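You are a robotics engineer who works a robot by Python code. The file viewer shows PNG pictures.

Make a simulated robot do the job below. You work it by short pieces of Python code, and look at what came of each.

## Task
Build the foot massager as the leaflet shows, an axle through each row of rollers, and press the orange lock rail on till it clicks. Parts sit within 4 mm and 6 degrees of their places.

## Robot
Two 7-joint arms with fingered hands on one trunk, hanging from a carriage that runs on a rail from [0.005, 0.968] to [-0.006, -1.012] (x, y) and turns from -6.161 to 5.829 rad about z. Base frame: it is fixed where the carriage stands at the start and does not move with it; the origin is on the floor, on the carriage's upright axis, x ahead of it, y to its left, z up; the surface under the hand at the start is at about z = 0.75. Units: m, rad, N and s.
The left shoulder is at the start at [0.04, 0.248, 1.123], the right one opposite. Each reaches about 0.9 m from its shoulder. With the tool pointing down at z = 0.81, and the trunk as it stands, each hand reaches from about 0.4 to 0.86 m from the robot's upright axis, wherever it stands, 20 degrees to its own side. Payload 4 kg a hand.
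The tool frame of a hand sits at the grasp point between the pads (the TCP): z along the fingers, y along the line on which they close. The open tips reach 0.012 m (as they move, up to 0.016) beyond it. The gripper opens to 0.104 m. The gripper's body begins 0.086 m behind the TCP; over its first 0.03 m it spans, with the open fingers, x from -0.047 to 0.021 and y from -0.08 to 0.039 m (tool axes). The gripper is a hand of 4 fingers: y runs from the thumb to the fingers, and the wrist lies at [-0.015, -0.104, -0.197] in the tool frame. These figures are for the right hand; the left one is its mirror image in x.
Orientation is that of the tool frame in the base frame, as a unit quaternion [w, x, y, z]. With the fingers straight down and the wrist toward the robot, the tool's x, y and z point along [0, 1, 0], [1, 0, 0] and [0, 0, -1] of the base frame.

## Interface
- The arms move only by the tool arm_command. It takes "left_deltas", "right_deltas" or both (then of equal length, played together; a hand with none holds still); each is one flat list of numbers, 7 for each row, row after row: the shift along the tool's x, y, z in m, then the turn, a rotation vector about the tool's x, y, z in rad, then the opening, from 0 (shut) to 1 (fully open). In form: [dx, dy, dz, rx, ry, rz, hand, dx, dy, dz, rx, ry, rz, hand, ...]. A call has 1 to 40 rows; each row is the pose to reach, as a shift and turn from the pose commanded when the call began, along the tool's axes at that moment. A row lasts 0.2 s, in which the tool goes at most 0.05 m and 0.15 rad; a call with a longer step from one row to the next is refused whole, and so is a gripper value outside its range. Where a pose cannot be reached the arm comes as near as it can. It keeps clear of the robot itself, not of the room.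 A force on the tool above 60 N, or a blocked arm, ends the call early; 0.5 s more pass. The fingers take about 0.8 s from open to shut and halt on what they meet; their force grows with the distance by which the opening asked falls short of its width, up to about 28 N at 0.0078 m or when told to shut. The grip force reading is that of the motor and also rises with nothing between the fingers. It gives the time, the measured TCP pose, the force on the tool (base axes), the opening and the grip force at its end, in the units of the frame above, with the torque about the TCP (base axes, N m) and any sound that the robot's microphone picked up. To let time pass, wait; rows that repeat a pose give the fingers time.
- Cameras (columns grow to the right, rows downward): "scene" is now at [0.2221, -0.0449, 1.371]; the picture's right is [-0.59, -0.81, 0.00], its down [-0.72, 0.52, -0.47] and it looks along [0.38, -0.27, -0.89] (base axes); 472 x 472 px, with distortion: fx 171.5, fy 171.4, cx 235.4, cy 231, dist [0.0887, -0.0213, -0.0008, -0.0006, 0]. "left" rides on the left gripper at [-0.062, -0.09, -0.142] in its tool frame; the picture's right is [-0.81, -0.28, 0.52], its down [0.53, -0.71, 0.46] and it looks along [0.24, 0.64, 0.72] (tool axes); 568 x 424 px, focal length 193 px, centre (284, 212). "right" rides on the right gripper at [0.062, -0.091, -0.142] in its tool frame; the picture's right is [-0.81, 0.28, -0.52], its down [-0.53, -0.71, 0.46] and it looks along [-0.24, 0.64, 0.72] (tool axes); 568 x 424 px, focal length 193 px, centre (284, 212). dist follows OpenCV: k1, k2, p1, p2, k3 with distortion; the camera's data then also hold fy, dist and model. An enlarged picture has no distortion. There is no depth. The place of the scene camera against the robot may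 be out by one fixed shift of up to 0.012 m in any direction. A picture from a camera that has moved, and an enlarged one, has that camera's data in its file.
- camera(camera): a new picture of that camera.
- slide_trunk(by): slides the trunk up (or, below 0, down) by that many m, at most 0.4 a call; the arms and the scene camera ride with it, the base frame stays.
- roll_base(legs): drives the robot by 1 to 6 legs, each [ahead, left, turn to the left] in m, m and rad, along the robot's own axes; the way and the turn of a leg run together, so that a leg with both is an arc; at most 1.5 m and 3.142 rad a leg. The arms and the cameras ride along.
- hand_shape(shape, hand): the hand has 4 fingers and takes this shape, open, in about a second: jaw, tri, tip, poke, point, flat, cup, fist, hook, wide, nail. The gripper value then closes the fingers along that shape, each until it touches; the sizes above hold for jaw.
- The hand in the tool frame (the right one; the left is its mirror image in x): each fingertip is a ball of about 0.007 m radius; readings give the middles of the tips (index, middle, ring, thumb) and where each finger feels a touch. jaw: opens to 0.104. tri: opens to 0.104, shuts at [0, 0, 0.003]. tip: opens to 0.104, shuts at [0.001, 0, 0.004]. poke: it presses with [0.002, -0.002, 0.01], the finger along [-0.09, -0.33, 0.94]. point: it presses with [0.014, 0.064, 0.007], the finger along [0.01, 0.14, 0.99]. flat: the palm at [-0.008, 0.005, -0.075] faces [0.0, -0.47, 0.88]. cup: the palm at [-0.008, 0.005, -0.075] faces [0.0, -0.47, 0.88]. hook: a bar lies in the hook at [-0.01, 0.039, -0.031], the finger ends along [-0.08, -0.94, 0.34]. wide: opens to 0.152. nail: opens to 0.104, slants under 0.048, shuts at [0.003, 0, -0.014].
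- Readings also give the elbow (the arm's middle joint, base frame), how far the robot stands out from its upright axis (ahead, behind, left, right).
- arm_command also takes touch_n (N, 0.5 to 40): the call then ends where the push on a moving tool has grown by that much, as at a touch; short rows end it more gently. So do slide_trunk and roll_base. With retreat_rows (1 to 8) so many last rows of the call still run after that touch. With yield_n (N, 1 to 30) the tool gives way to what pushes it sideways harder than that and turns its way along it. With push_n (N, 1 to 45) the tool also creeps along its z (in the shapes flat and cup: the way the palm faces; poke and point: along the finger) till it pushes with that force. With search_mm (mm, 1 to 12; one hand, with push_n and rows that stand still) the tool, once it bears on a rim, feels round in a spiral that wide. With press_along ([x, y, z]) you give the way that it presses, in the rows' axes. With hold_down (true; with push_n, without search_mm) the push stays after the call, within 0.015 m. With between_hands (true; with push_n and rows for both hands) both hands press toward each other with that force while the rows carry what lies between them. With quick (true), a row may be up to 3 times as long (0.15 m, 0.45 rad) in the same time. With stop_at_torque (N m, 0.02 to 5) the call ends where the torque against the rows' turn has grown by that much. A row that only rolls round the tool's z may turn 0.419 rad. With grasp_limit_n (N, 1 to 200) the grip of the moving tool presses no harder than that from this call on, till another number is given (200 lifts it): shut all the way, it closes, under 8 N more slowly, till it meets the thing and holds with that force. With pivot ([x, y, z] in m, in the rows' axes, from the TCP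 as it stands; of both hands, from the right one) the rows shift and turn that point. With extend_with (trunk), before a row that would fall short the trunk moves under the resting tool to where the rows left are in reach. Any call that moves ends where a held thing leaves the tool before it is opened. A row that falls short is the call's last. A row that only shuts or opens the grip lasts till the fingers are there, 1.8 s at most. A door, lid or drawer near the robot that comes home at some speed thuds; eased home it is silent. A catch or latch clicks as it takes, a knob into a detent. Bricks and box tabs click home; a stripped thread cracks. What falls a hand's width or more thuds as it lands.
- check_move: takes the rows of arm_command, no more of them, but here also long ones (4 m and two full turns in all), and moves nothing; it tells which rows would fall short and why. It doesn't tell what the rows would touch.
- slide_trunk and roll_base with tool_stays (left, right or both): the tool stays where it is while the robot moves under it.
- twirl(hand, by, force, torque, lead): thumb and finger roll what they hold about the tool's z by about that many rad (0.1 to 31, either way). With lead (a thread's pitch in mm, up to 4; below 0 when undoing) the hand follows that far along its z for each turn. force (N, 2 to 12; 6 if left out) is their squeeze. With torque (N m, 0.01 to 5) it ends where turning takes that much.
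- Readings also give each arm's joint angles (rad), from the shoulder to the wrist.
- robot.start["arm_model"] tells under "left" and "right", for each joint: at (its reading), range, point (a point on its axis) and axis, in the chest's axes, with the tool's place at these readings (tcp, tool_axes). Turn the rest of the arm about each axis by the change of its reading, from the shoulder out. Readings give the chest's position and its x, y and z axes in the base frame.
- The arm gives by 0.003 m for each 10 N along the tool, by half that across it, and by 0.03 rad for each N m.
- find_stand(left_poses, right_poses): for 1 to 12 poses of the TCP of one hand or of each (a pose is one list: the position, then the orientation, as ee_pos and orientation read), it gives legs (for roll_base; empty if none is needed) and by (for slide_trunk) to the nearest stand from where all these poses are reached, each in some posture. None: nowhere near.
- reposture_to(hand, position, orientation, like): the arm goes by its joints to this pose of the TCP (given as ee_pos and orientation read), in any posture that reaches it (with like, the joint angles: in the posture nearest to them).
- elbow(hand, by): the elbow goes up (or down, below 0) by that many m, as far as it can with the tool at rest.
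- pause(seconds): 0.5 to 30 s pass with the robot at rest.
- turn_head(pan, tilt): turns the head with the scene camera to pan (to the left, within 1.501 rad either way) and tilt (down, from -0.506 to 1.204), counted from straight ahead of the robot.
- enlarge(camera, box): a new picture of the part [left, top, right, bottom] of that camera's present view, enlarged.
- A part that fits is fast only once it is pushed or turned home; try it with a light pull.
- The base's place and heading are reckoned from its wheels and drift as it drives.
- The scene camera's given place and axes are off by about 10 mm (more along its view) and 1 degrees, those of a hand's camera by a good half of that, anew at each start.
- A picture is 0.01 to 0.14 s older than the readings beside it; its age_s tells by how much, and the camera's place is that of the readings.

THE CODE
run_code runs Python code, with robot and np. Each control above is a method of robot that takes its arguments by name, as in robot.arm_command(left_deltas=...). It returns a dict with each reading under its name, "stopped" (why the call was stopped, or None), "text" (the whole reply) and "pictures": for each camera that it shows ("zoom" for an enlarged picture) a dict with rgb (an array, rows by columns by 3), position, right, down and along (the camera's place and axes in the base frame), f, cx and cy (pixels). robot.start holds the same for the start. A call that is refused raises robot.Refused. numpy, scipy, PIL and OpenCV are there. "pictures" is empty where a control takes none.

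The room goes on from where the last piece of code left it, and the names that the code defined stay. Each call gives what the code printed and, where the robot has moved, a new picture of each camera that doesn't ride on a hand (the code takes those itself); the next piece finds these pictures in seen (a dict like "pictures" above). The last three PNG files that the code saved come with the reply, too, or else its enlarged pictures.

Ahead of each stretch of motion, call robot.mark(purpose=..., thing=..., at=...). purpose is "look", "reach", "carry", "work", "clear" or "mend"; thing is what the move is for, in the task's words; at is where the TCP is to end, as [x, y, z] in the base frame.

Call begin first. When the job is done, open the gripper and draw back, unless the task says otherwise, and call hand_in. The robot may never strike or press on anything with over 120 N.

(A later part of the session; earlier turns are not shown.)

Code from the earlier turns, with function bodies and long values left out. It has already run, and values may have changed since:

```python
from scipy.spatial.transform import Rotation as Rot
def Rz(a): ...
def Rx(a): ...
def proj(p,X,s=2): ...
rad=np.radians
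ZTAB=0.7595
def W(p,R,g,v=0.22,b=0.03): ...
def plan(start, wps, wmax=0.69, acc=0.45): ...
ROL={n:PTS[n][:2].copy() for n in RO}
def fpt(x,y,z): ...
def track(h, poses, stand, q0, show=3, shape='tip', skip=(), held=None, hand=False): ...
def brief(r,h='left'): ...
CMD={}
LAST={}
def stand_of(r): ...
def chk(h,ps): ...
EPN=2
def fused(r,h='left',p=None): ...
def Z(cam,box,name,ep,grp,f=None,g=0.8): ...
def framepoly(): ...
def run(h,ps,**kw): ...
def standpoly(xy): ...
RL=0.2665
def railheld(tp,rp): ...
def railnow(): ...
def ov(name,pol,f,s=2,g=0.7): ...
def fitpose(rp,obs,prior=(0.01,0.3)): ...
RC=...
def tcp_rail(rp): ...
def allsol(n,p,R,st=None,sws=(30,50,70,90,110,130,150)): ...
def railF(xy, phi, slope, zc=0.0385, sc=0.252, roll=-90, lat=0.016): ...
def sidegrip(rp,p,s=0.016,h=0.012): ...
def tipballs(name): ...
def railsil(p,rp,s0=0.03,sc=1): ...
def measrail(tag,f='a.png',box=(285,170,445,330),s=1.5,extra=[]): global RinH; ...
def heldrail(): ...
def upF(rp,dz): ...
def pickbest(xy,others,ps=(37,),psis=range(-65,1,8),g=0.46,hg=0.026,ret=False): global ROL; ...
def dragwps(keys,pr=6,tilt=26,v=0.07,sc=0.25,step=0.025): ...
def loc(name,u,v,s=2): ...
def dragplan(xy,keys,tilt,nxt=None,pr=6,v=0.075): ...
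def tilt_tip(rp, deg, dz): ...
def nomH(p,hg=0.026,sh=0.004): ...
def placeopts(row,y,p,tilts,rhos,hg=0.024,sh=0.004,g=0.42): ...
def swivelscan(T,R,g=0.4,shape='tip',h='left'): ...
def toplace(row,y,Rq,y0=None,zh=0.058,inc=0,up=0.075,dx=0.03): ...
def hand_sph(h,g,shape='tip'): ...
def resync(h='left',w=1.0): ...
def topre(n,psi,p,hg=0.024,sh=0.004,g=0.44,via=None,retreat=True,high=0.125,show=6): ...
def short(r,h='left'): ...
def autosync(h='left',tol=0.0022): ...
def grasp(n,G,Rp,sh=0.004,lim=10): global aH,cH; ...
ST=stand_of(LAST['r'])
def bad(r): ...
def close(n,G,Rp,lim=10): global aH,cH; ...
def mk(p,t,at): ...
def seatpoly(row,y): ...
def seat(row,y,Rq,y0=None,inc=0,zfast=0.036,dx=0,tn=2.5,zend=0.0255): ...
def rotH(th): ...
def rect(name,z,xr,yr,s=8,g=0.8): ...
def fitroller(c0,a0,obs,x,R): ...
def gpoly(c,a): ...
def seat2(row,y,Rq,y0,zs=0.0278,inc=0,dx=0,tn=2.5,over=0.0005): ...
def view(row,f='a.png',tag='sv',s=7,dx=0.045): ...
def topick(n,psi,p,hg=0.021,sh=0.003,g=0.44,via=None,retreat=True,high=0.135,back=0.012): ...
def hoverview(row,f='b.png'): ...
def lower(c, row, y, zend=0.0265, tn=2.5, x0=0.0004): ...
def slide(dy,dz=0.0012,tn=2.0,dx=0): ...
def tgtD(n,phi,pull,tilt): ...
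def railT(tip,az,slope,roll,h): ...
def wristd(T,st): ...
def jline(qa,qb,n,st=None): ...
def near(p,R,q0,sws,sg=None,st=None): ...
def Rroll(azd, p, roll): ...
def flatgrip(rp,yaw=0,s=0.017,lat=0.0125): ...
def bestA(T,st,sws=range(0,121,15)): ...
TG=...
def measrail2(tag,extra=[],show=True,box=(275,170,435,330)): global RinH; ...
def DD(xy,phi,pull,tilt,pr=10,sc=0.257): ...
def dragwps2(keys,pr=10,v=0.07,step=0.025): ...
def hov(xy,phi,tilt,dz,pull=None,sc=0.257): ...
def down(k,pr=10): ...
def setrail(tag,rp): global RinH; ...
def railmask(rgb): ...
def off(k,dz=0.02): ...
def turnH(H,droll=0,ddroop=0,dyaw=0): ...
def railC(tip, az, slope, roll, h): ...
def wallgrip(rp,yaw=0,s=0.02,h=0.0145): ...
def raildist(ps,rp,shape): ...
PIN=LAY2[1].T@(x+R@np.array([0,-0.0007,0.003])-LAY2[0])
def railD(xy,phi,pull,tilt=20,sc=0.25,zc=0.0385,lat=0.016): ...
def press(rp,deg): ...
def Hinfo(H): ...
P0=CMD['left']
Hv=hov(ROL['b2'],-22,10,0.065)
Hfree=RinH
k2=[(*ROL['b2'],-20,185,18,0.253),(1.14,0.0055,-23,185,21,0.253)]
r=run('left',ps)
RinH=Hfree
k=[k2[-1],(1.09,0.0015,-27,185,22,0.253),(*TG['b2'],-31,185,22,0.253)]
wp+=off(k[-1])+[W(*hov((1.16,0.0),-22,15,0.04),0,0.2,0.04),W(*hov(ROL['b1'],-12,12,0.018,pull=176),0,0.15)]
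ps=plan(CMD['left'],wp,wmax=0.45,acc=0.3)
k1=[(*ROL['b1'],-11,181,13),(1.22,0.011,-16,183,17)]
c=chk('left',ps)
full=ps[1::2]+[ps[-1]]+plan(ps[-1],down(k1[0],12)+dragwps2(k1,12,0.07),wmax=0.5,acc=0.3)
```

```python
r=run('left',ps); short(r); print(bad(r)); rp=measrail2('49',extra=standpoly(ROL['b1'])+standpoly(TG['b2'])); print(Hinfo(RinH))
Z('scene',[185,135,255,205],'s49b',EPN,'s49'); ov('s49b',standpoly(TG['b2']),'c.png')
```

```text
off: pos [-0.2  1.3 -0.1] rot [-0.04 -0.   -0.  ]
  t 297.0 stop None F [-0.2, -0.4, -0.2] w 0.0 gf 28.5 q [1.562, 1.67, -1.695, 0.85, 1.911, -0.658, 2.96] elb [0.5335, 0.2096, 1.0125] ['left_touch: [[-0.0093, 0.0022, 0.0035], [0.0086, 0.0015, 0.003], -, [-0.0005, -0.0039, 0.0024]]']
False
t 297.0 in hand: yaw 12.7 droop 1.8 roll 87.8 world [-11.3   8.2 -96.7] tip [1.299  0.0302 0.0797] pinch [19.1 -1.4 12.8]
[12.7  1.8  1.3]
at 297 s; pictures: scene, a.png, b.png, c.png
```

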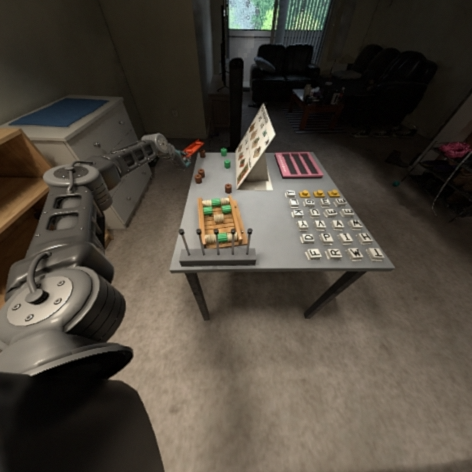

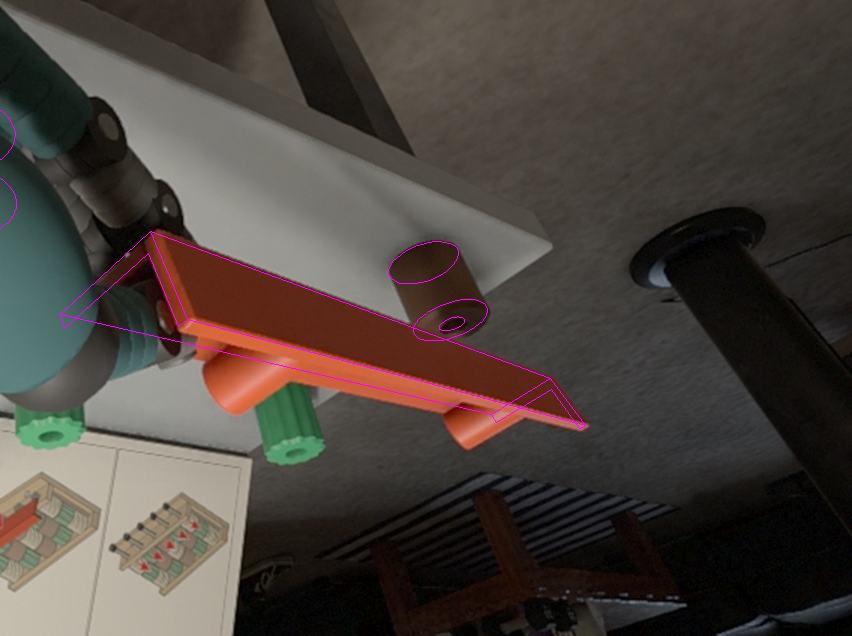

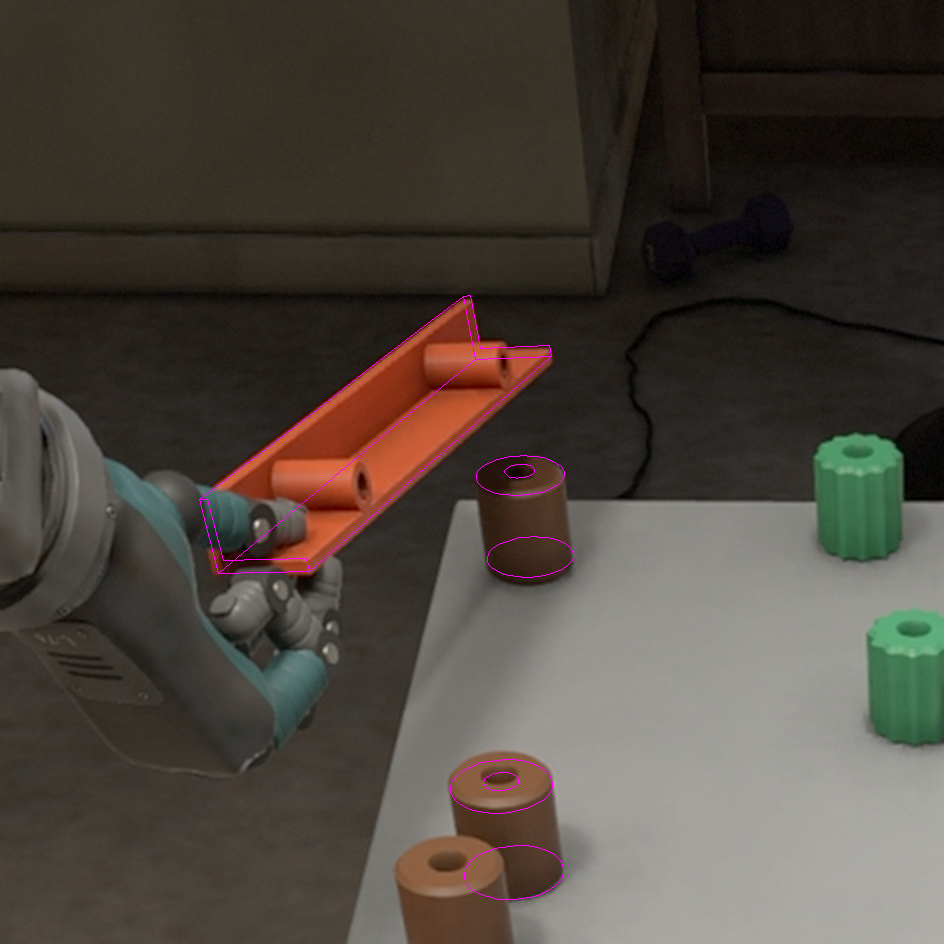

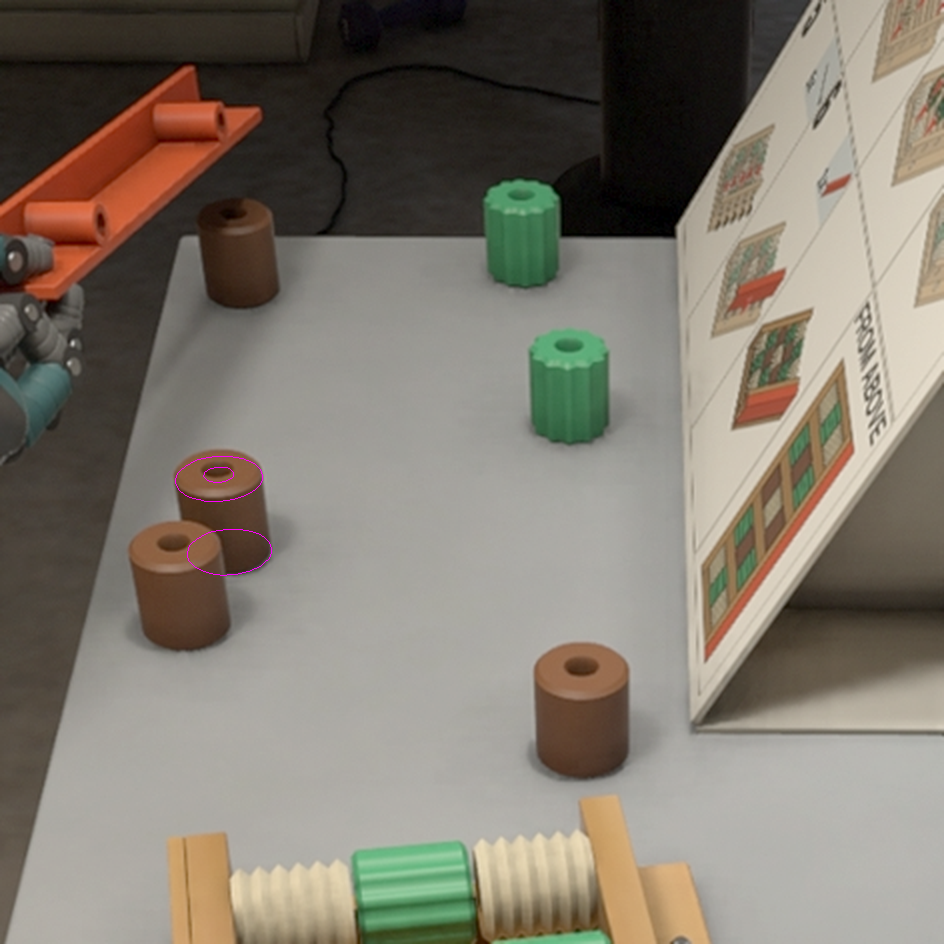

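```python
ROL['b2']=loc('s49b',218,470); print(ROL['b2'])
RinH=turnH(Hfree,0); RinH=(Hfree[0],Hfree[1])
k1=[(*ROL['b1'],-11,181,13),(1.22,0.0105,-16,184,17)]
wp=[W(*DD(k1[0][:2],*k1[0][2:],2),0,0.07,0.003),W(*DD(k1[0][:2],*k1[0][2:],12.5),0,0.05,0.003)]+dragwps2(k1,12.5,0.06)
ps=plan(CMD['left'],wp,wmax=0.5,acc=0.3); c=chk('left',ps); print(len(ps),c.split('\n')[0]); assert c.startswith('every')
mk('work','far brown roller, drawn nearer with the rail',DD(TG['b1'],-29,185,22)[0]); r=run('left',ps); short(r); print(bad(r)); rp=measrail2('50',extra=standpoly(k1[-1][:2])); print(Hinfo(RinH))
```

```text
[ 1.0341 -0.0021]
11 every row is in reach
  off: pos [-0.9  0.3 -0.6] rot [-0.01 -0.1   0.01]
  t 299.6 stop None F [-0.2, -0.3, 0.5] w 0.0 gf 27.5 q [1.628, 1.66, -1.585, 0.757, 1.873, -1.093, 2.939] elb [0.5391, 0.2058, 1.0174] ['left_touch: [[-0.0094, 0.0011, 0.0039], [0.01, 0.0018, 0.0027], -, [-0.0002, -0.0044, 0.0036]]']
False
t 299.6 in hand: yaw 13.6 droop -8.6 roll 81.4 world [-13.6  14.7 -99.4] tip [1.2534 0.0351 0.049 ] pinch [18.7 -2.2 12.9]
[13.6 -8.6  0.8]
at 300 s; pictures: scene, a.png, b.png
```

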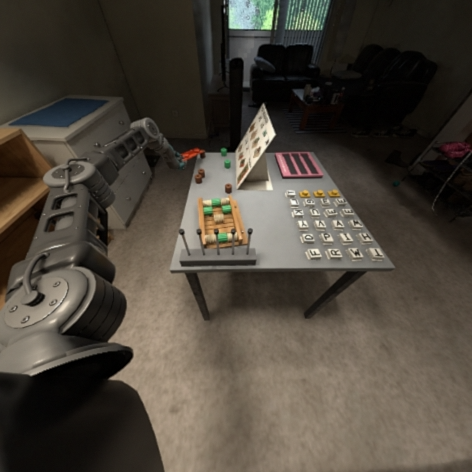

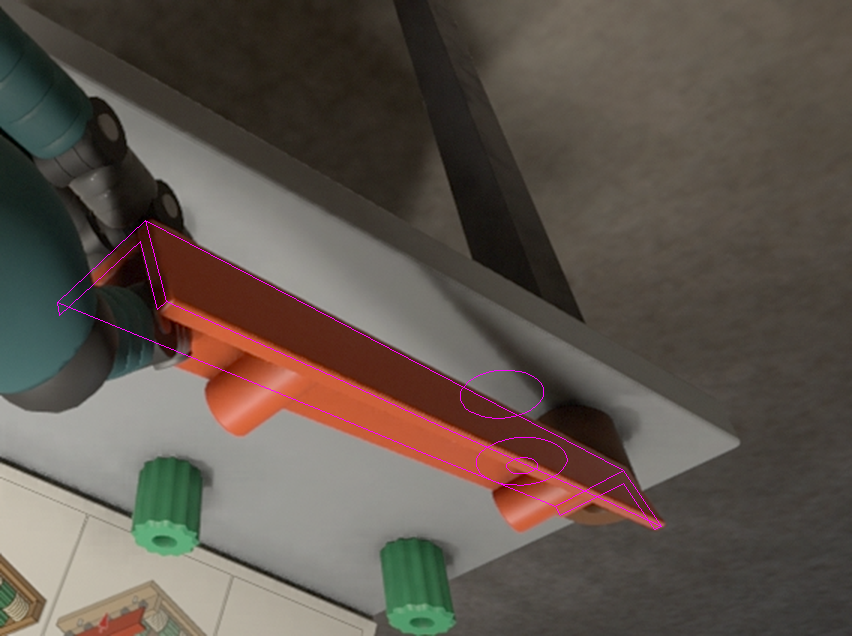

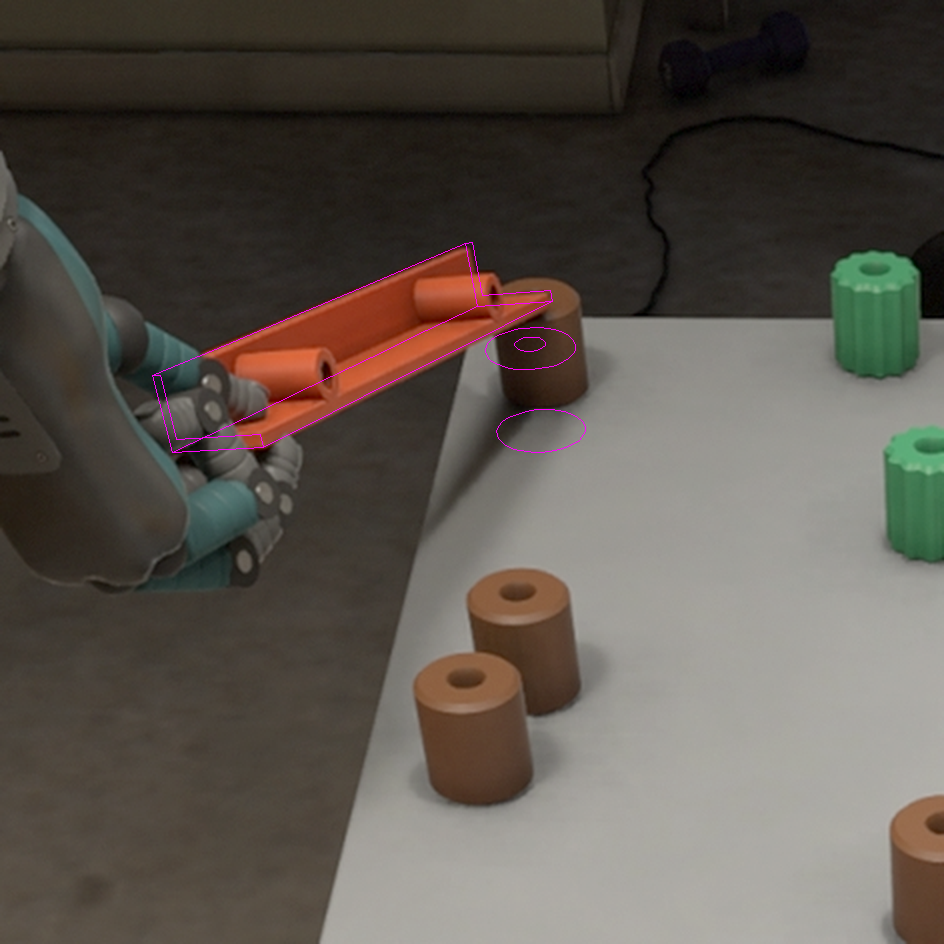

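```python
r=LAST['r']; print(r['left_torque'],r['left_wrist_force'])
Hp=RinH; RinH=Hfree
def feas(xy,st,phi,pull,tilt,pr,sc,dmax=0.674,mmin=0.06):
    T=DD(xy,phi,pull,tilt,pr,sc); d=wristd(T,st)[0]
    if d>dmax: return None
    b=bestA(T,st,(45,60,75,90))
    return (d,b) if b[0]>mmin else None
for n,pulls in (('b1',(150,165,180,195,210)),('g1',(115,130,145,160))):
  for st in (ST,(0.0,-1.41,1.018),(-0.1,-1.41,1.018)):
    for pull in pulls:
        res=None
        for tilt in range(34,9,-2):
            for phi in range(-24,13,3):
                f=feas(ROL[n],st,phi,pull,tilt,12,0.257)
                if f: res=(tilt,phi,round(f[0],3),round(f[1][0],2),f[1][1]); break
            if res: break
        print(n,np.round(st[:2],2),pull,res)
```

```text
[-0.04, -0.02, 0.07] [-0.2, -0.3, 0.5]
b1 [-0.   -1.13] 150 (16, -9, np.float64(0.669), np.float64(0.12), 45)
b1 [-0.   -1.13] 165 (14, -9, np.float64(0.668), np.float64(0.14), 45)
b1 [-0.   -1.13] 180 (16, -6, np.float64(0.673), np.float64(0.06), 45)
b1 [-0.   -1.13] 195 (16, -6, np.float64(0.669), np.float64(0.07), 45)
b1 [-0.   -1.13] 210 (20, -6, np.float64(0.674), np.float64(0.06), 45)
b1 [ 0.   -1.41] 150 (20, -6, np.float64(0.673), np.float64(0.15), 45)
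b1 [ 0.   -1.41] 165 (18, -6, np.float64(0.674), np.float64(0.17), 45)
b1 [ 0.   -1.41] 180 (18, -3, np.float64(0.672), np.float64(0.06), 45)
b1 [ 0.   -1.41] 195 (18, -6, np.float64(0.674), np.float64(0.13), 60)
b1 [ 0.   -1.41] 210 (20, -6, np.float64(0.672), np.float64(0.13), 60)
b1 [-0.1  -1.41] 150 (20, 0, np.float64(0.673), np.float64(0.14), 45)
b1 [-0.1  -1.41] 165 (16, 0, np.float64(0.669), np.float64(0.14), 45)
b1 [-0.1  -1.41] 180 (16, 0, np.float64(0.674), np.float64(0.17), 45)
b1 [-0.1  -1.41] 195 (16, 0, np.float64(0.673), np.float64(0.14), 45)
b1 [-0.1  -1.41] 210 (18, 3, np.float64(0.67), np.float64(0.08), 45)
g1 [-0.   -1.13] 115 (12, -15, np.float64(0.674), np.float64(0.08), 60)
g1 [-0.   -1.13] 130 None
g1 [-0.   -1.13] 145 None
g1 [-0.   -1.13] 160 None
g1 [ 0.   -1.41] 115 (22, -12, np.float64(0.671), np.float64(0.07), 45)
g1 [ 0.   -1.41] 130 (16, -12, np.float64(0.673), np.float64(0.12), 45)
g1 [ 0.   -1.41] 145 (12, -12, np.float64(0.671), np.float64(0.14), 45)
g1 [ 0.   -1.41] 160 (10, -12, np.float64(0.67), np.float64(0.17), 45)
g1 [-0.1  -1.41] 115 (30, -6, np.float64(0.673), np.float64(0.07), 45)
g1 [-0.1  -1.41] 130 (20, -6, np.float64(0.671), np.float64(0.07), 45)
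g1 [-0.1  -1.41] 145 (16, -6, np.float64(0.673), np.float64(0.11), 45)
g1 [-0.1  -1.41] 160 (12, -9, np.float64(0.674), np.float64(0.21), 45)
at 300 s; pictures: none, as the robot has not moved
```

```python
r=LAST['r']; print(r['right_ee_pos'],r['right_elbow'],[l for l in r['text'].split('\n') if l.startswith(('stands','robot x'))])
Hv=hov(ROL['b1']-[0.006,0],-10,12,0.02,pull=178)
P0=CMD['left']; ps=plan(P0,[W(P0[0]+[0,0,0.006],P0[1]@Rx(rad(0)),0,0.05,0.003),W(*hov((1.222,0.0105),-15,13,0.02,pull=180),0,0.1,0.015),W(*Hv,0,0.1)],wmax=0.5,acc=0.3)
c=chk('left',ps); print(len(ps),c.split('\n')[0]); assert c.startswith('every')
mk('work','far brown roller, drawn nearer with the rail',Hv[0]); r=run('left',ps); short(r)
Z('scene',[175,130,265,260],'e2',EPN,'e2'); ov('e2',framepoly()+sum([standpoly(ROL[n]) for n in ROL],[]),'a.png')
```

```text
[-0.1447, -0.5473, 0.9096] [-0.4873, -0.2504, 1.1447] ['robot x, y, heading: [0.002, 0.0011, -1.131]', 'stands out: [0.509, 0.094, 0.964, 0.629]']
7 every row is in reach
  off: pos [-2.2 -0.  -0.3] rot [-0.13 -0.07 -0.19]
  t 301.6 stop None F [-0.2, -0.1, -0.6] w 0.0 gf 28.2 q [0.389, 1.772, -0.871, 0.955, 2.244, -0.482, 2.991] elb [0.5335, 0.2029, 1.0653] ['left_touch: [[-0.0088, 0.0012, 0.0048], [0.0096, 0.0018, 0.0026], -, [-0.0003, -0.0041, 0.0026]]']
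at 302 s; pictures: scene, a.png
```

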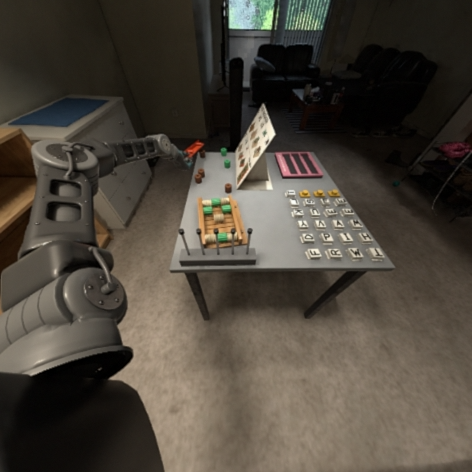

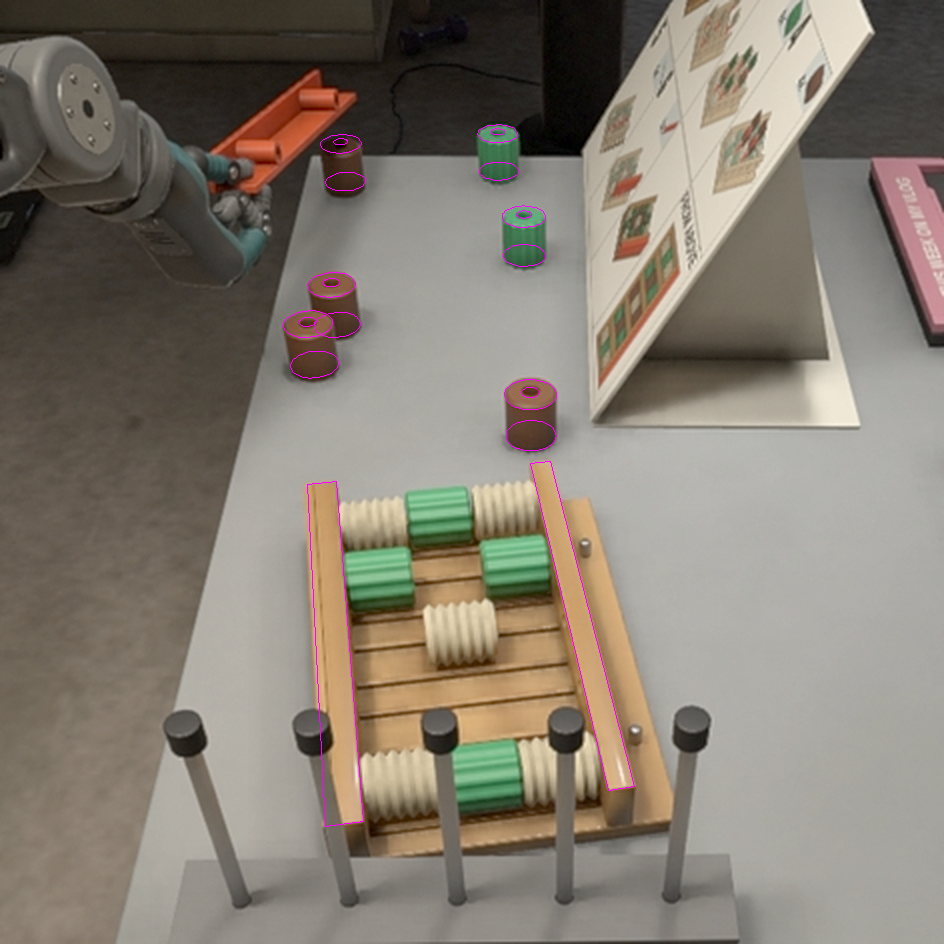

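```python
mk('work','far brown roller, drawn nearer with the rail',CMD['left'][0])
r=robot.roll_base(legs=[[0,0,-0.28]],tool_stays='left'); LAST['r']=r; brief(r); ST=stand_of(r); print(ST,fused(r)[0]-CMD['left'][0])
pc=robot.camera(camera='scene')['pictures']['scene']; uv=proj(pc,[fpt(-0.2,0.06,0),[1.3,0,0.8]],1); print(uv)
c=uv.mean(0); Z('scene',[c[0]-65,c[1]-62,c[0]+65,c[1]+68],'e3',3,'e3'); ov('e3',framepoly()+sum([standpoly(ROL[n]) for n in ROL],[]),'a.png')
```

```text
stopped None | clock 304.5 base [0.001, -0.0006, -1.409] chest [-0.0001, -0.0, 1.015]
left [1.0429, 0.0531, 0.8597] [0.346, -0.451, 0.586, -0.577] F [1.3, 0.5, -1.4] T [-0.01, 0.06, -0.01] w 0.0 gf 28.0 q [0.962, 2.059, -1.691, 0.956, 2.719, -0.464, 2.637] elb [0.5315, 0.1563, 1.086]
  > left_touch: [[-0.0083, 0.001, 0.0048], [0.0093, 0.0012, 0.0038], -, [0.0003, -0.0036, 0.0022]]
(-0.0, np.float64(-1.4089850804743578), 1.015) [-0.0012  0.0021 -0.0006]
[[191.9548 261.9688]
 [145.9045 150.3176]]
at 304 s; pictures: scene, a.png
```

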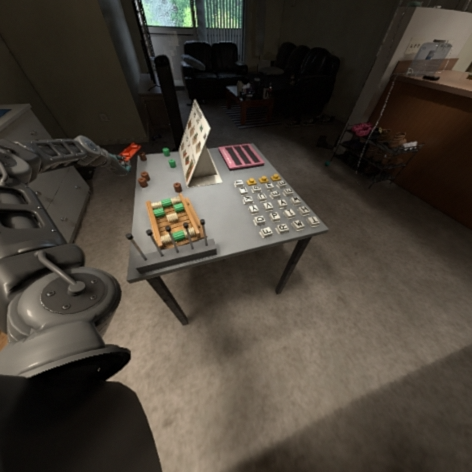

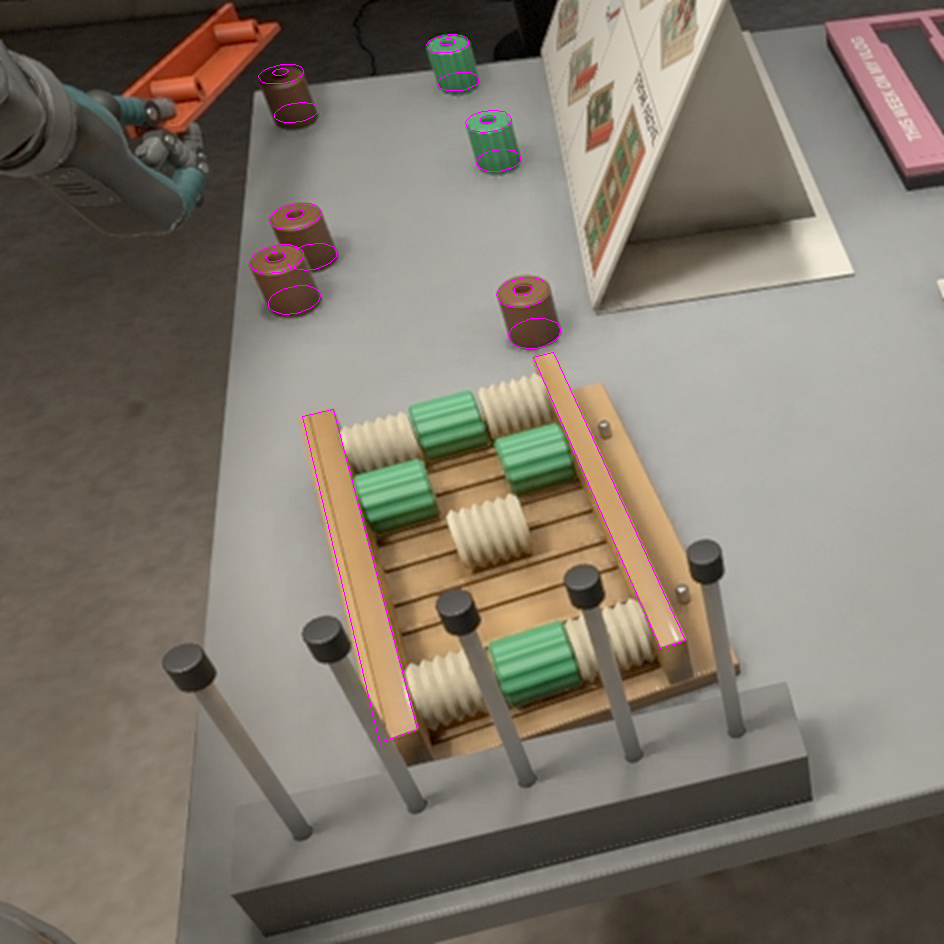

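```python
m_=fused(r); print(np.degrees(Rot.from_matrix(m_[1]@CMD['left'][1].T).as_rotvec())); resync(w=0.8)
RinH=Hfree; rp=measrail2('51',extra=standpoly(ROL['b1'])); print(Hinfo(RinH)); Hn=RinH; RinH=Hfree
for tilt,phi,pull,pr in ((19,-5,200,13),(20,-6,205,13),(18,-5,195,14),(18,-4,195,13),(19,-4,205,13),(18,-5,200,13)):
    k1=[(*ROL['b1'],phi,pull,tilt,0.256),(1.24,0.003,phi-4,pull-2,tilt+2,0.256),(1.215,-0.004,phi-9,190,22,0.256)]
    wp=[W(*DD(k1[0][:2],*k1[0][2:5],2,0.256),0,0.07,0.003),W(*DD(k1[0][:2],*k1[0][2:5],pr,0.256),0,0.05,0.003)]+dragwps2(k1,pr,0.05)
    ps=plan(CMD['left'],wp,wmax=0.5,acc=0.3); T=DD(k1[0][:2],*k1[0][2:5],pr,0.256); print((tilt,phi,pull,pr),'d %.3f'%wristd(T,ST)[0],bestA(T,ST)[0],len(ps),chk('left',ps).split('\n')[0][:170])
```

```text
[0.0825 0.2652 0.371 ]
t 304.5 in hand: yaw 13.5 droop 3.1 roll 86.9 world [ -8.2   9.8 -95.3] tip [1.2918 0.0365 0.0745] pinch [18.7 -1.3 12.9]
[13.5  3.1  0. ]
(19, -5, 200, 13) d 0.678 0.1901823740284656 16 every row is in reach
(20, -6, 205, 13) d 0.680 -1 17 every row is in reach
(18, -5, 195, 14) d 0.679 -1 16 every row is in reach
(18, -4, 195, 13) d 0.674 0.16433920968410343 15 every row is in reach
(19, -4, 205, 13) d 0.673 0.2290292016019806 17 every row is in reach
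(18, -5, 200, 13) d 0.674 0.21432933364762752 16 every row is in reach
at 304 s; pictures: scene, a.png, b.png
```

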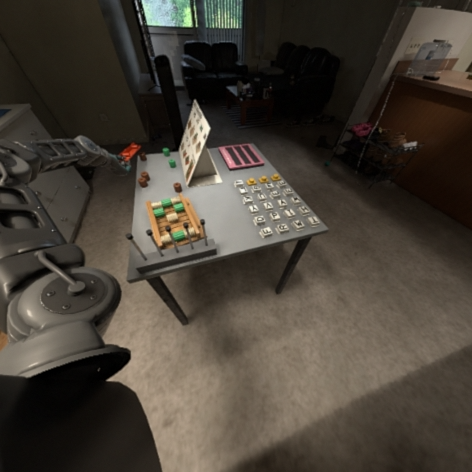

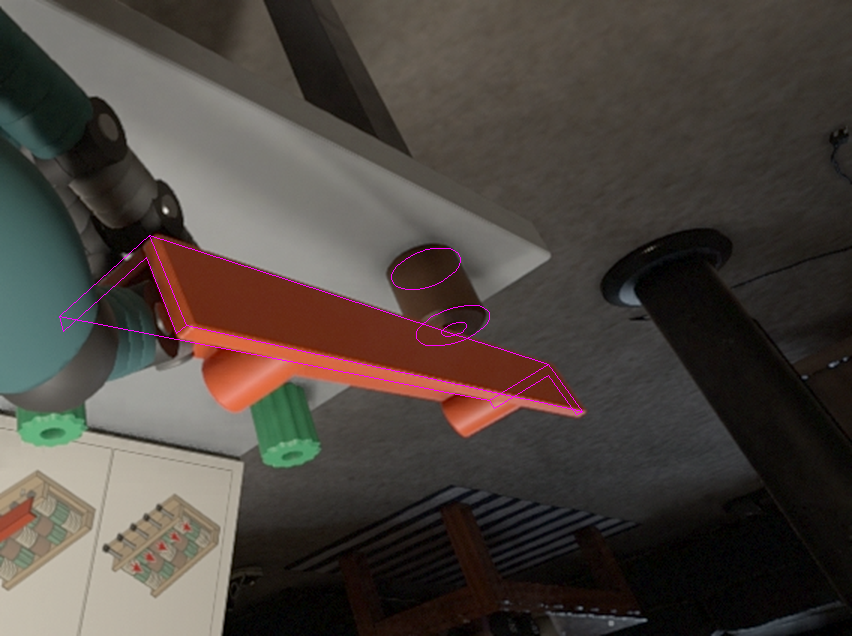

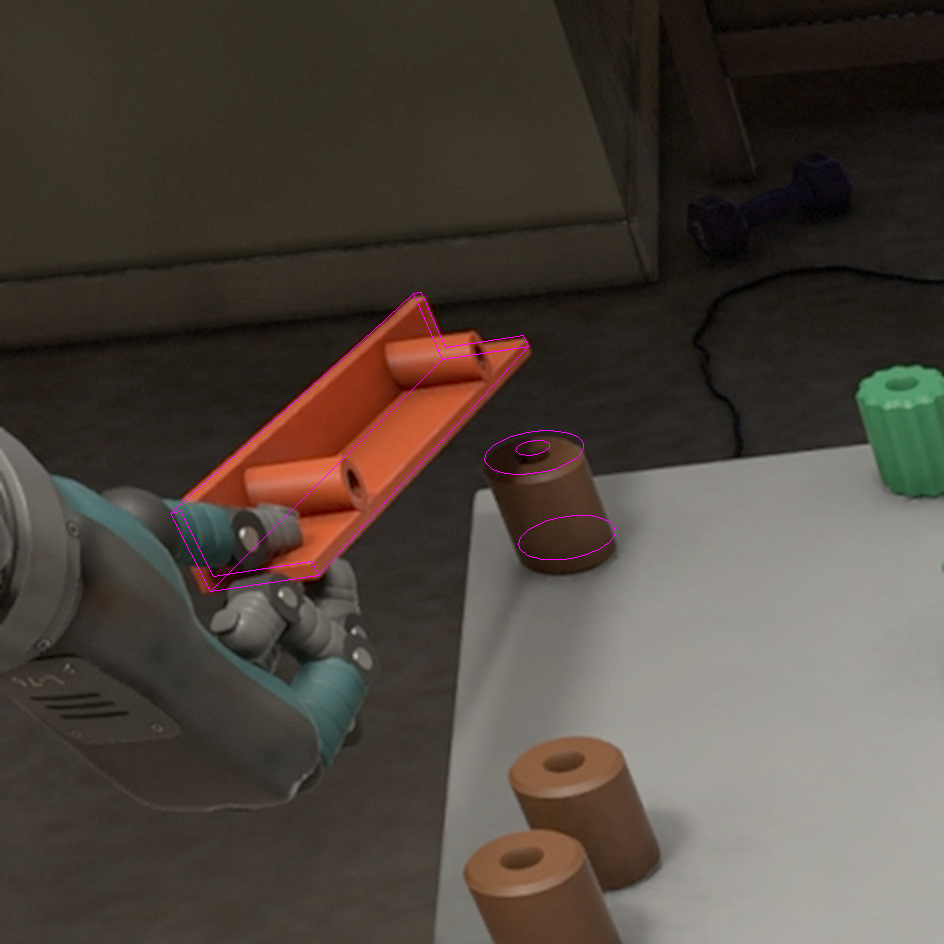

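```python
nb=loc('s51',534,454); print(nb,loc('s51',564,762),ROL['b2'],loc('s51',521,857),ROL['b3']); ROL['b1']=0.5*(nb+ROL['b1'])
tilt,phi,pull,pr=19.5,-5,200,13; b=ROL['b1']
k1=[(*b,phi,pull,tilt,0.2555),(b[0]-0.026,b[1]-0.009,phi-4,pull-2,tilt+2,0.2555),(b[0]-0.05,b[1]-0.015,phi-9,189,22,0.2555)]
wp=[W(*DD(k1[0][:2],*k1[0][2:5],2,0.2555),0,0.07,0.003),W(*DD(k1[0][:2],*k1[0][2:5],pr,0.2555),0,0.05,0.002)]+dragwps2(k1,pr,0.05)
ps=plan(CMD['left'],wp,wmax=0.5,acc=0.3); c=chk('left',ps); print(len(ps),c.split('\n')[0]); assert c.startswith('every')
mk('work','far brown roller, drawn nearer with the rail',DD(TG['b1'],-29,185,22)[0]); r=run('left',ps); short(r); print(bad(r),r['left_torque']); rp=measrail2('52',extra=standpoly(k1[-1][:2])); print(Hinfo(RinH))
```

```text
[1.2623 0.0123] [ 1.0343 -0.0019] [ 1.0341 -0.0021] [0.9801 0.01  ] [0.9802 0.0095]
16 every row is in reach
  off: pos [-0.7 -0.4  0.2] rot [0.19 0.03 0.48]
  t 308.1 stop None F [0.7, 0.4, 0.3] w 0.0 gf 28.0 q [0.913, 1.967, -1.503, 0.639, 2.588, -1.093, 2.793] elb [0.5477, 0.1218, 1.0768] ['left_touch: [[-0.009, 0.0013, 0.0042], [0.0112, 0.0017, 0.0027], -, [-0.0009, -0.0041, 0.0027]]']
False [0.01, -0.05, 0.02]
t 308.1 in hand: yaw 12.9 droop -7.5 roll 82.4 world [ -12.    20.7 -100.4] tip [1.2467 0.0215 0.0414] pinch [18.  -2.  13.5]
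[12.9 -7.5 -0.9]
at 308 s; pictures: scene, a.png, b.png
```

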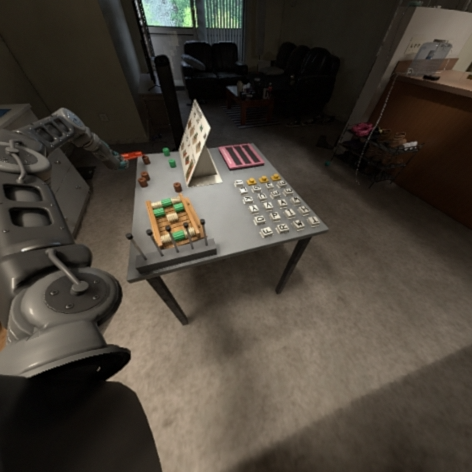

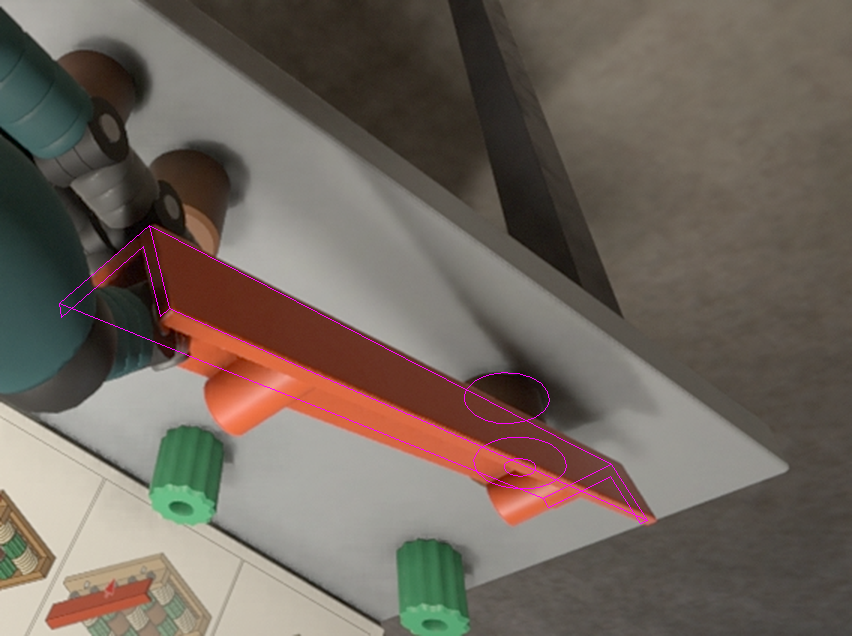

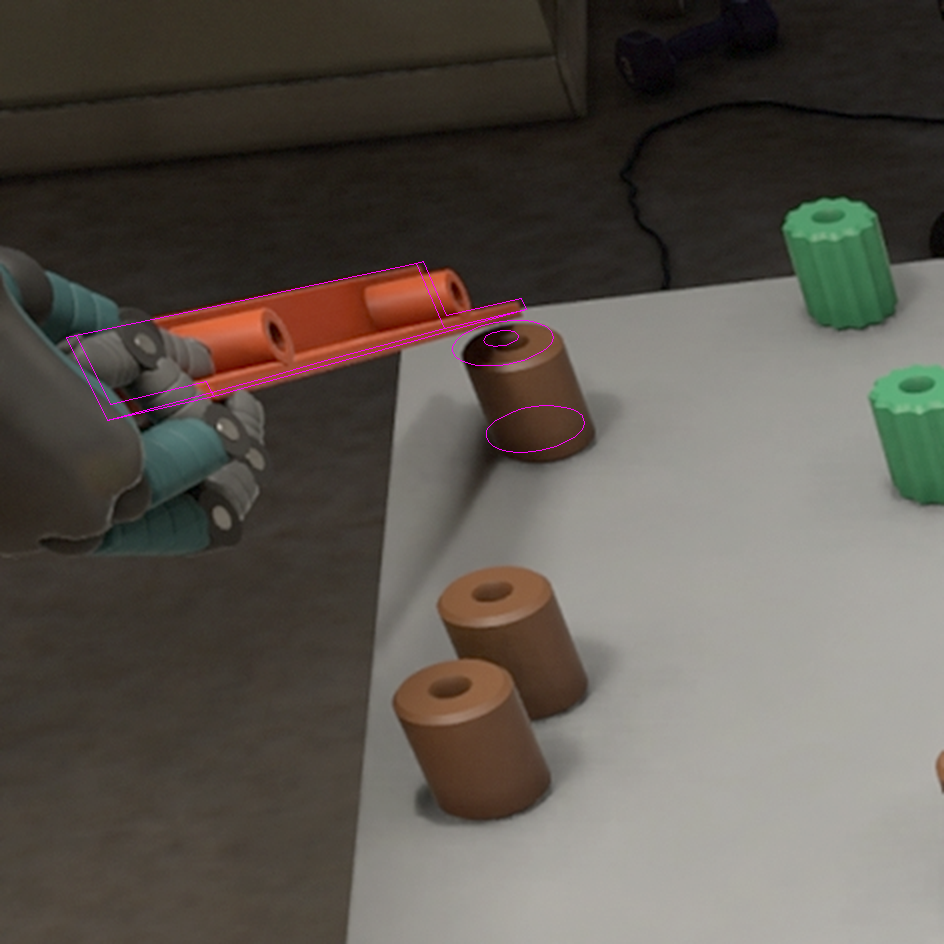

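```python
Hpress=RinH; TG['b1']=np.array([1.085,-0.007])
k=[(1.213,-0.003,-12,187,22,0.2555),(1.19,-0.007,-15,181,22,0.254),(1.14,-0.007,-19,180,22,0.254),(*TG['b1'],-23,180,22,0.254)]
wp=dragwps2(k,0,0.08); wp[-1]['b']=0.002
RinH=Hfree
wp+=off(k[-1])+[W(*hov((1.115,-0.09),-22,16,0.04),0,0.2,0.04),W(*hov(ROL['g2'],-22,19,0.015,pull=168),0,0.15)]
ps=plan(CMD['left'],wp,wmax=0.45,acc=0.3)
kg=[(*ROL['g2'],-22,174,22,0.253),(1.07,-0.1385,-25,174,22,0.253),(1.012,-0.1325,-29,174,22,0.253)]
c=chk('left',ps); print(len(ps),c.split('\n')[0]); print(track('left',ps,ST,LAST['r']['left_joint angles'],hand=True,show=4,shape='tri',held=heldrail(),skip=['b1']))
full=ps[1::2]+[ps[-1]]+plan(ps[-1],down(kg[0],12)+dragwps2(kg,12,0.08),wmax=0.5,acc=0.3); print(len(full),chk('left',full).split('\n')[0])
if c.startswith('every'):
    r=run('left',ps); short(r); print(bad(r)); rp=measrail2('53',extra=standpoly(ROL['g2'])+standpoly(TG['b1'])); print(Hinfo(RinH))
```

```text
19 every row is in reach
(array([ 0.8123,  2.2541, -1.4438,  1.4346,  2.4595, -0.4871,  2.9181]), 'n=19 bad [] marg [1.8 0.  0.9 0.7 0.3 0.9 0.1] sw 51..63 | held/table -16@0 held/b2 -14@8 held/b3 11@8 held/g2 14@18')
26 every row is in reach
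  off: pos [ 0.1  1.  -0.8] rot [ 0.09 -0.04  0.24]
  t 312.4 stop None F [0.9, 0.1, -1.3] w 0.0 gf 28.0 q [0.836, 2.253, -1.449, 1.44, 2.41, -0.49, 2.957] elb [0.4991, 0.1735, 1.1402] ['left_touch: [[-0.0077, 0.0009, 0.0055], [0.0065, 0.001, 0.0029], -, [-0.0018, -0.0049, 0.0017]]']
False
t 312.4 in hand: yaw 6.8 droop 4.9 roll 81.8 world [-27.5  17.4 -91.6] tip [ 1.1657 -0.1618  0.0671] pinch [18.2 -0.5 14.2]
[ 6.8  4.9 -6.6]
at 312 s; pictures: scene, a.png, b.png
```

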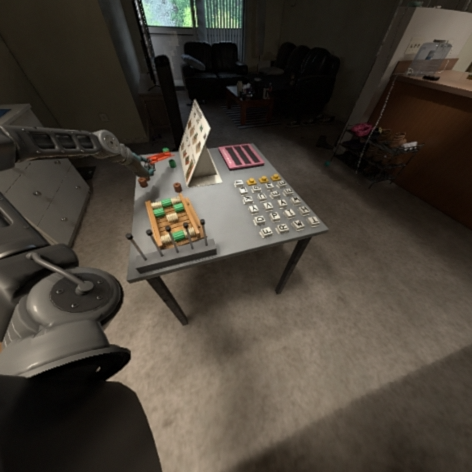

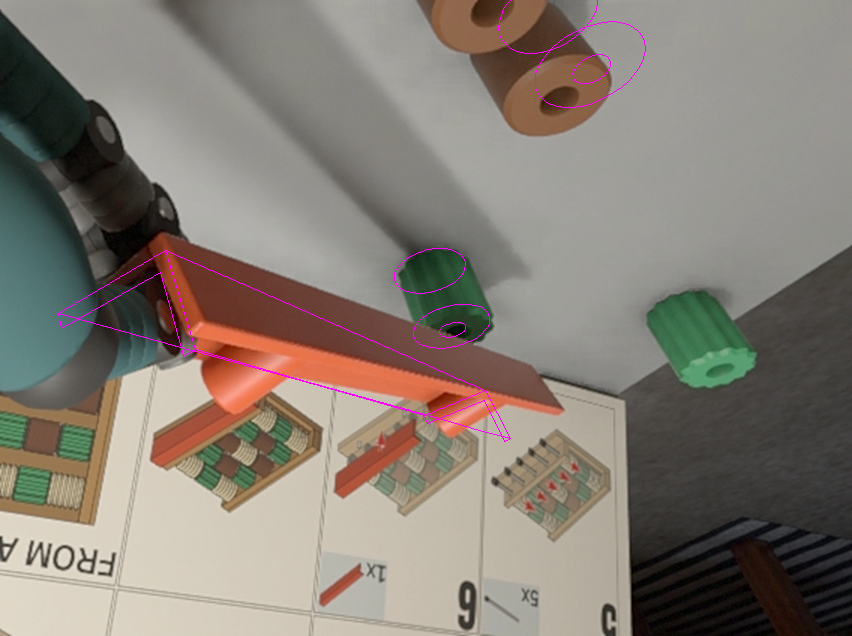

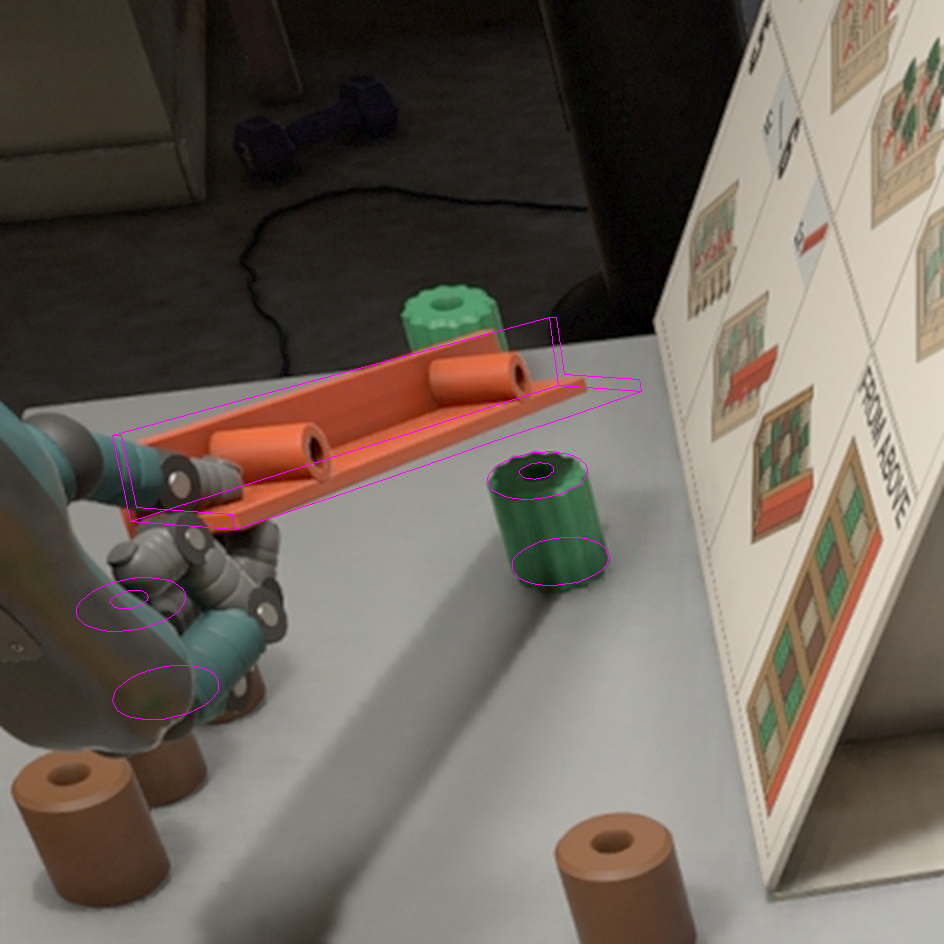

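```python
ROL['b1']=loc('l53',559,100,1.5); print(ROL['b1'],loc('l53',492,9,1.5),ROL['b2'],loc('s53',69,774),loc('l53',722,369,1.5),loc('s53',448,302),ROL['g1'])
rp=fitpose(rp,[('l53',(0,0,0.0325),162,233,1.5),('l53',(RL,0,0.0325),533,367,1.5),('l53',(RL,-0.023,0.0325),565,411,1.5),('l53',(0,-0.023,0.0325),203,326,1.5),('s53',(RL,0,0),587,389,2),('s53',(0,0,0),243,528,2),('s53',RC['H1'],317,452,2),('s53',RC['H2'],521,375,2)],(0.01,0.3)); setrail('53',rp); print(Hinfo(RinH),Hinfo(Hfree),Hinfo(Hpress))
RinH=Hfree
for st in (ST,(-0.05,-1.41,1.015),(-0.1,-1.41,1.015)):
  for pull in (115,125,135):
    res=[]
    for tilt in range(30,17,-2):
        for phi in range(-16,3,2):
            f=feas(ROL['g1'],st,phi,pull,tilt,13,0.256,dmax=0.677,mmin=0.08)
            if f: res.append((tilt,phi,round(f[0],3),round(f[1][0],2),f[1][1]))
        if res: break
    print(np.round(st[:2],2),pull,res)
```

```text
[ 1.084  -0.0212] [ 1.0369 -0.0014] [ 1.0341 -0.0021] [0.9798 0.01  ] [ 1.2923 -0.1229] [ 1.2874 -0.1232] [ 1.2881 -0.1233]
fit [4.  0.8 0.2] [-5.3 -4.9 -0.4] res [ 1.1  0.6 -0.7 -1.  -1.1  0.3  0.2  0.2 -0.9 -1.   0.2  0.9  0.6 -0.
 -1.  -0.4]
in hand: yaw 11.7 droop 4.1 roll 85.5 world [-22.3  17.3 -95.4] tip [ 1.176  -0.1401  0.0635] pinch [15.3 -2.5 12.5]
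[11.7  4.1 -1.7] [12.4  5.5 -3.8] [12.9 -7.5 -0.9]
[-0.   -1.41] 115 [(22, -12, np.float64(0.675), np.float64(0.1), 45)]
[-0.   -1.41] 125 []
[-0.   -1.41] 135 []
[-0.05 -1.41] 115 [(26, -10, np.float64(0.677), np.float64(0.16), 45)]
[-0.05 -1.41] 125 [(20, -10, np.float64(0.676), np.float64(0.16), 45)]
[-0.05 -1.41] 135 []
[-0.1  -1.41] 115 [(30, -6, np.float64(0.676), np.float64(0.11), 45)]
[-0.1  -1.41] 125 [(22, -6, np.float64(0.674), np.float64(0.08), 45)]
[-0.1  -1.41] 135 [(18, -6, np.float64(0.675), np.float64(0.1), 45)]
at 312 s; pictures: none, as the robot has not moved
```

```python
ROL['b1']=np.array([1.0815,-0.021]); keepST=ST; ST=(0.07,-1.41,1.018)
R_={k:v for k,v in ROL.items() if k[0]=='b'}
for xy in ((1.08,-0.125),(1.08,-0.11),(1.065,-0.11),(1.065,-0.125),(1.09,-0.12)): print(xy,[pickbest(xy,dict(R_),ps=(p,),psis=range(-45,1,8),g=0.44,hg=0.021) for p in (38,42)])
for xy in ((1.012,-0.1325),(1.0,-0.125),(0.995,-0.11)): print(xy,[pickbest(xy,dict(R_,g1=np.array([1.07,-0.12])),ps=(p,),psis=range(-53,1,8),g=0.44,hg=0.021) for p in (38,42)])
ST=keepST
```

```text
(1.08, -0.125) [(0.03, -29, 38, 'flange/b4 31 knuck/b2 32'), (np.float64(0.024520647301969834), -37, 42, 'knuck/b2 25 curl/b1 30')]
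(1.08, -0.11) [(np.float64(0.017638891803385834), -29, 38, 'knuck/b2 18 fing/b1 20'), (np.float64(0.019196844763575516), -29, 42, 'knuck/b2 19 fing/b1 21')]
(1.065, -0.11) [(np.float64(0.02613278699538773), -21, 38, 'flange/b4 26 fing/b1 28'), (np.float64(0.027931578038850886), -21, 42, 'fing/b1 28 wrist/leaflet 30')]
(1.065, -0.125) [(np.float64(0.027152468748189475), -29, 38, 'flange/b4 27 tipT/leaflet 35'), (0.03, -29, 42, 'tipT/leaflet 35 flange/b4 36')]
(1.09, -0.12) [(np.float64(0.017553760810982175), -37, 38, 'knuck/b2 18 curl/b1 20'), (-1, None, None, '')]
(1.012, -0.1325) [(np.float64(0.023330810595229536), -29, 38, 'palm/b4 23 tipF/g1 25'), (np.float64(0.024542161950097424), -29, 42, 'tipF/g1 25 tipT/leaflet 28')]
(1.0, -0.125) [(0.03, -45, 38, 'tipF/g1 30 thumb/b4 31'), (0.03, -45, 42, 'tipF/g1 30 knuck/b3 33')]
(0.995, -0.11) [(0.03, -37, 38, 'thumb/b4 31 knuck/b3 31'), (0.03, -37, 42, 'knuck/b3 32 thumb/b4 33')]
at 312 s; pictures: none, as the robot has not moved
```

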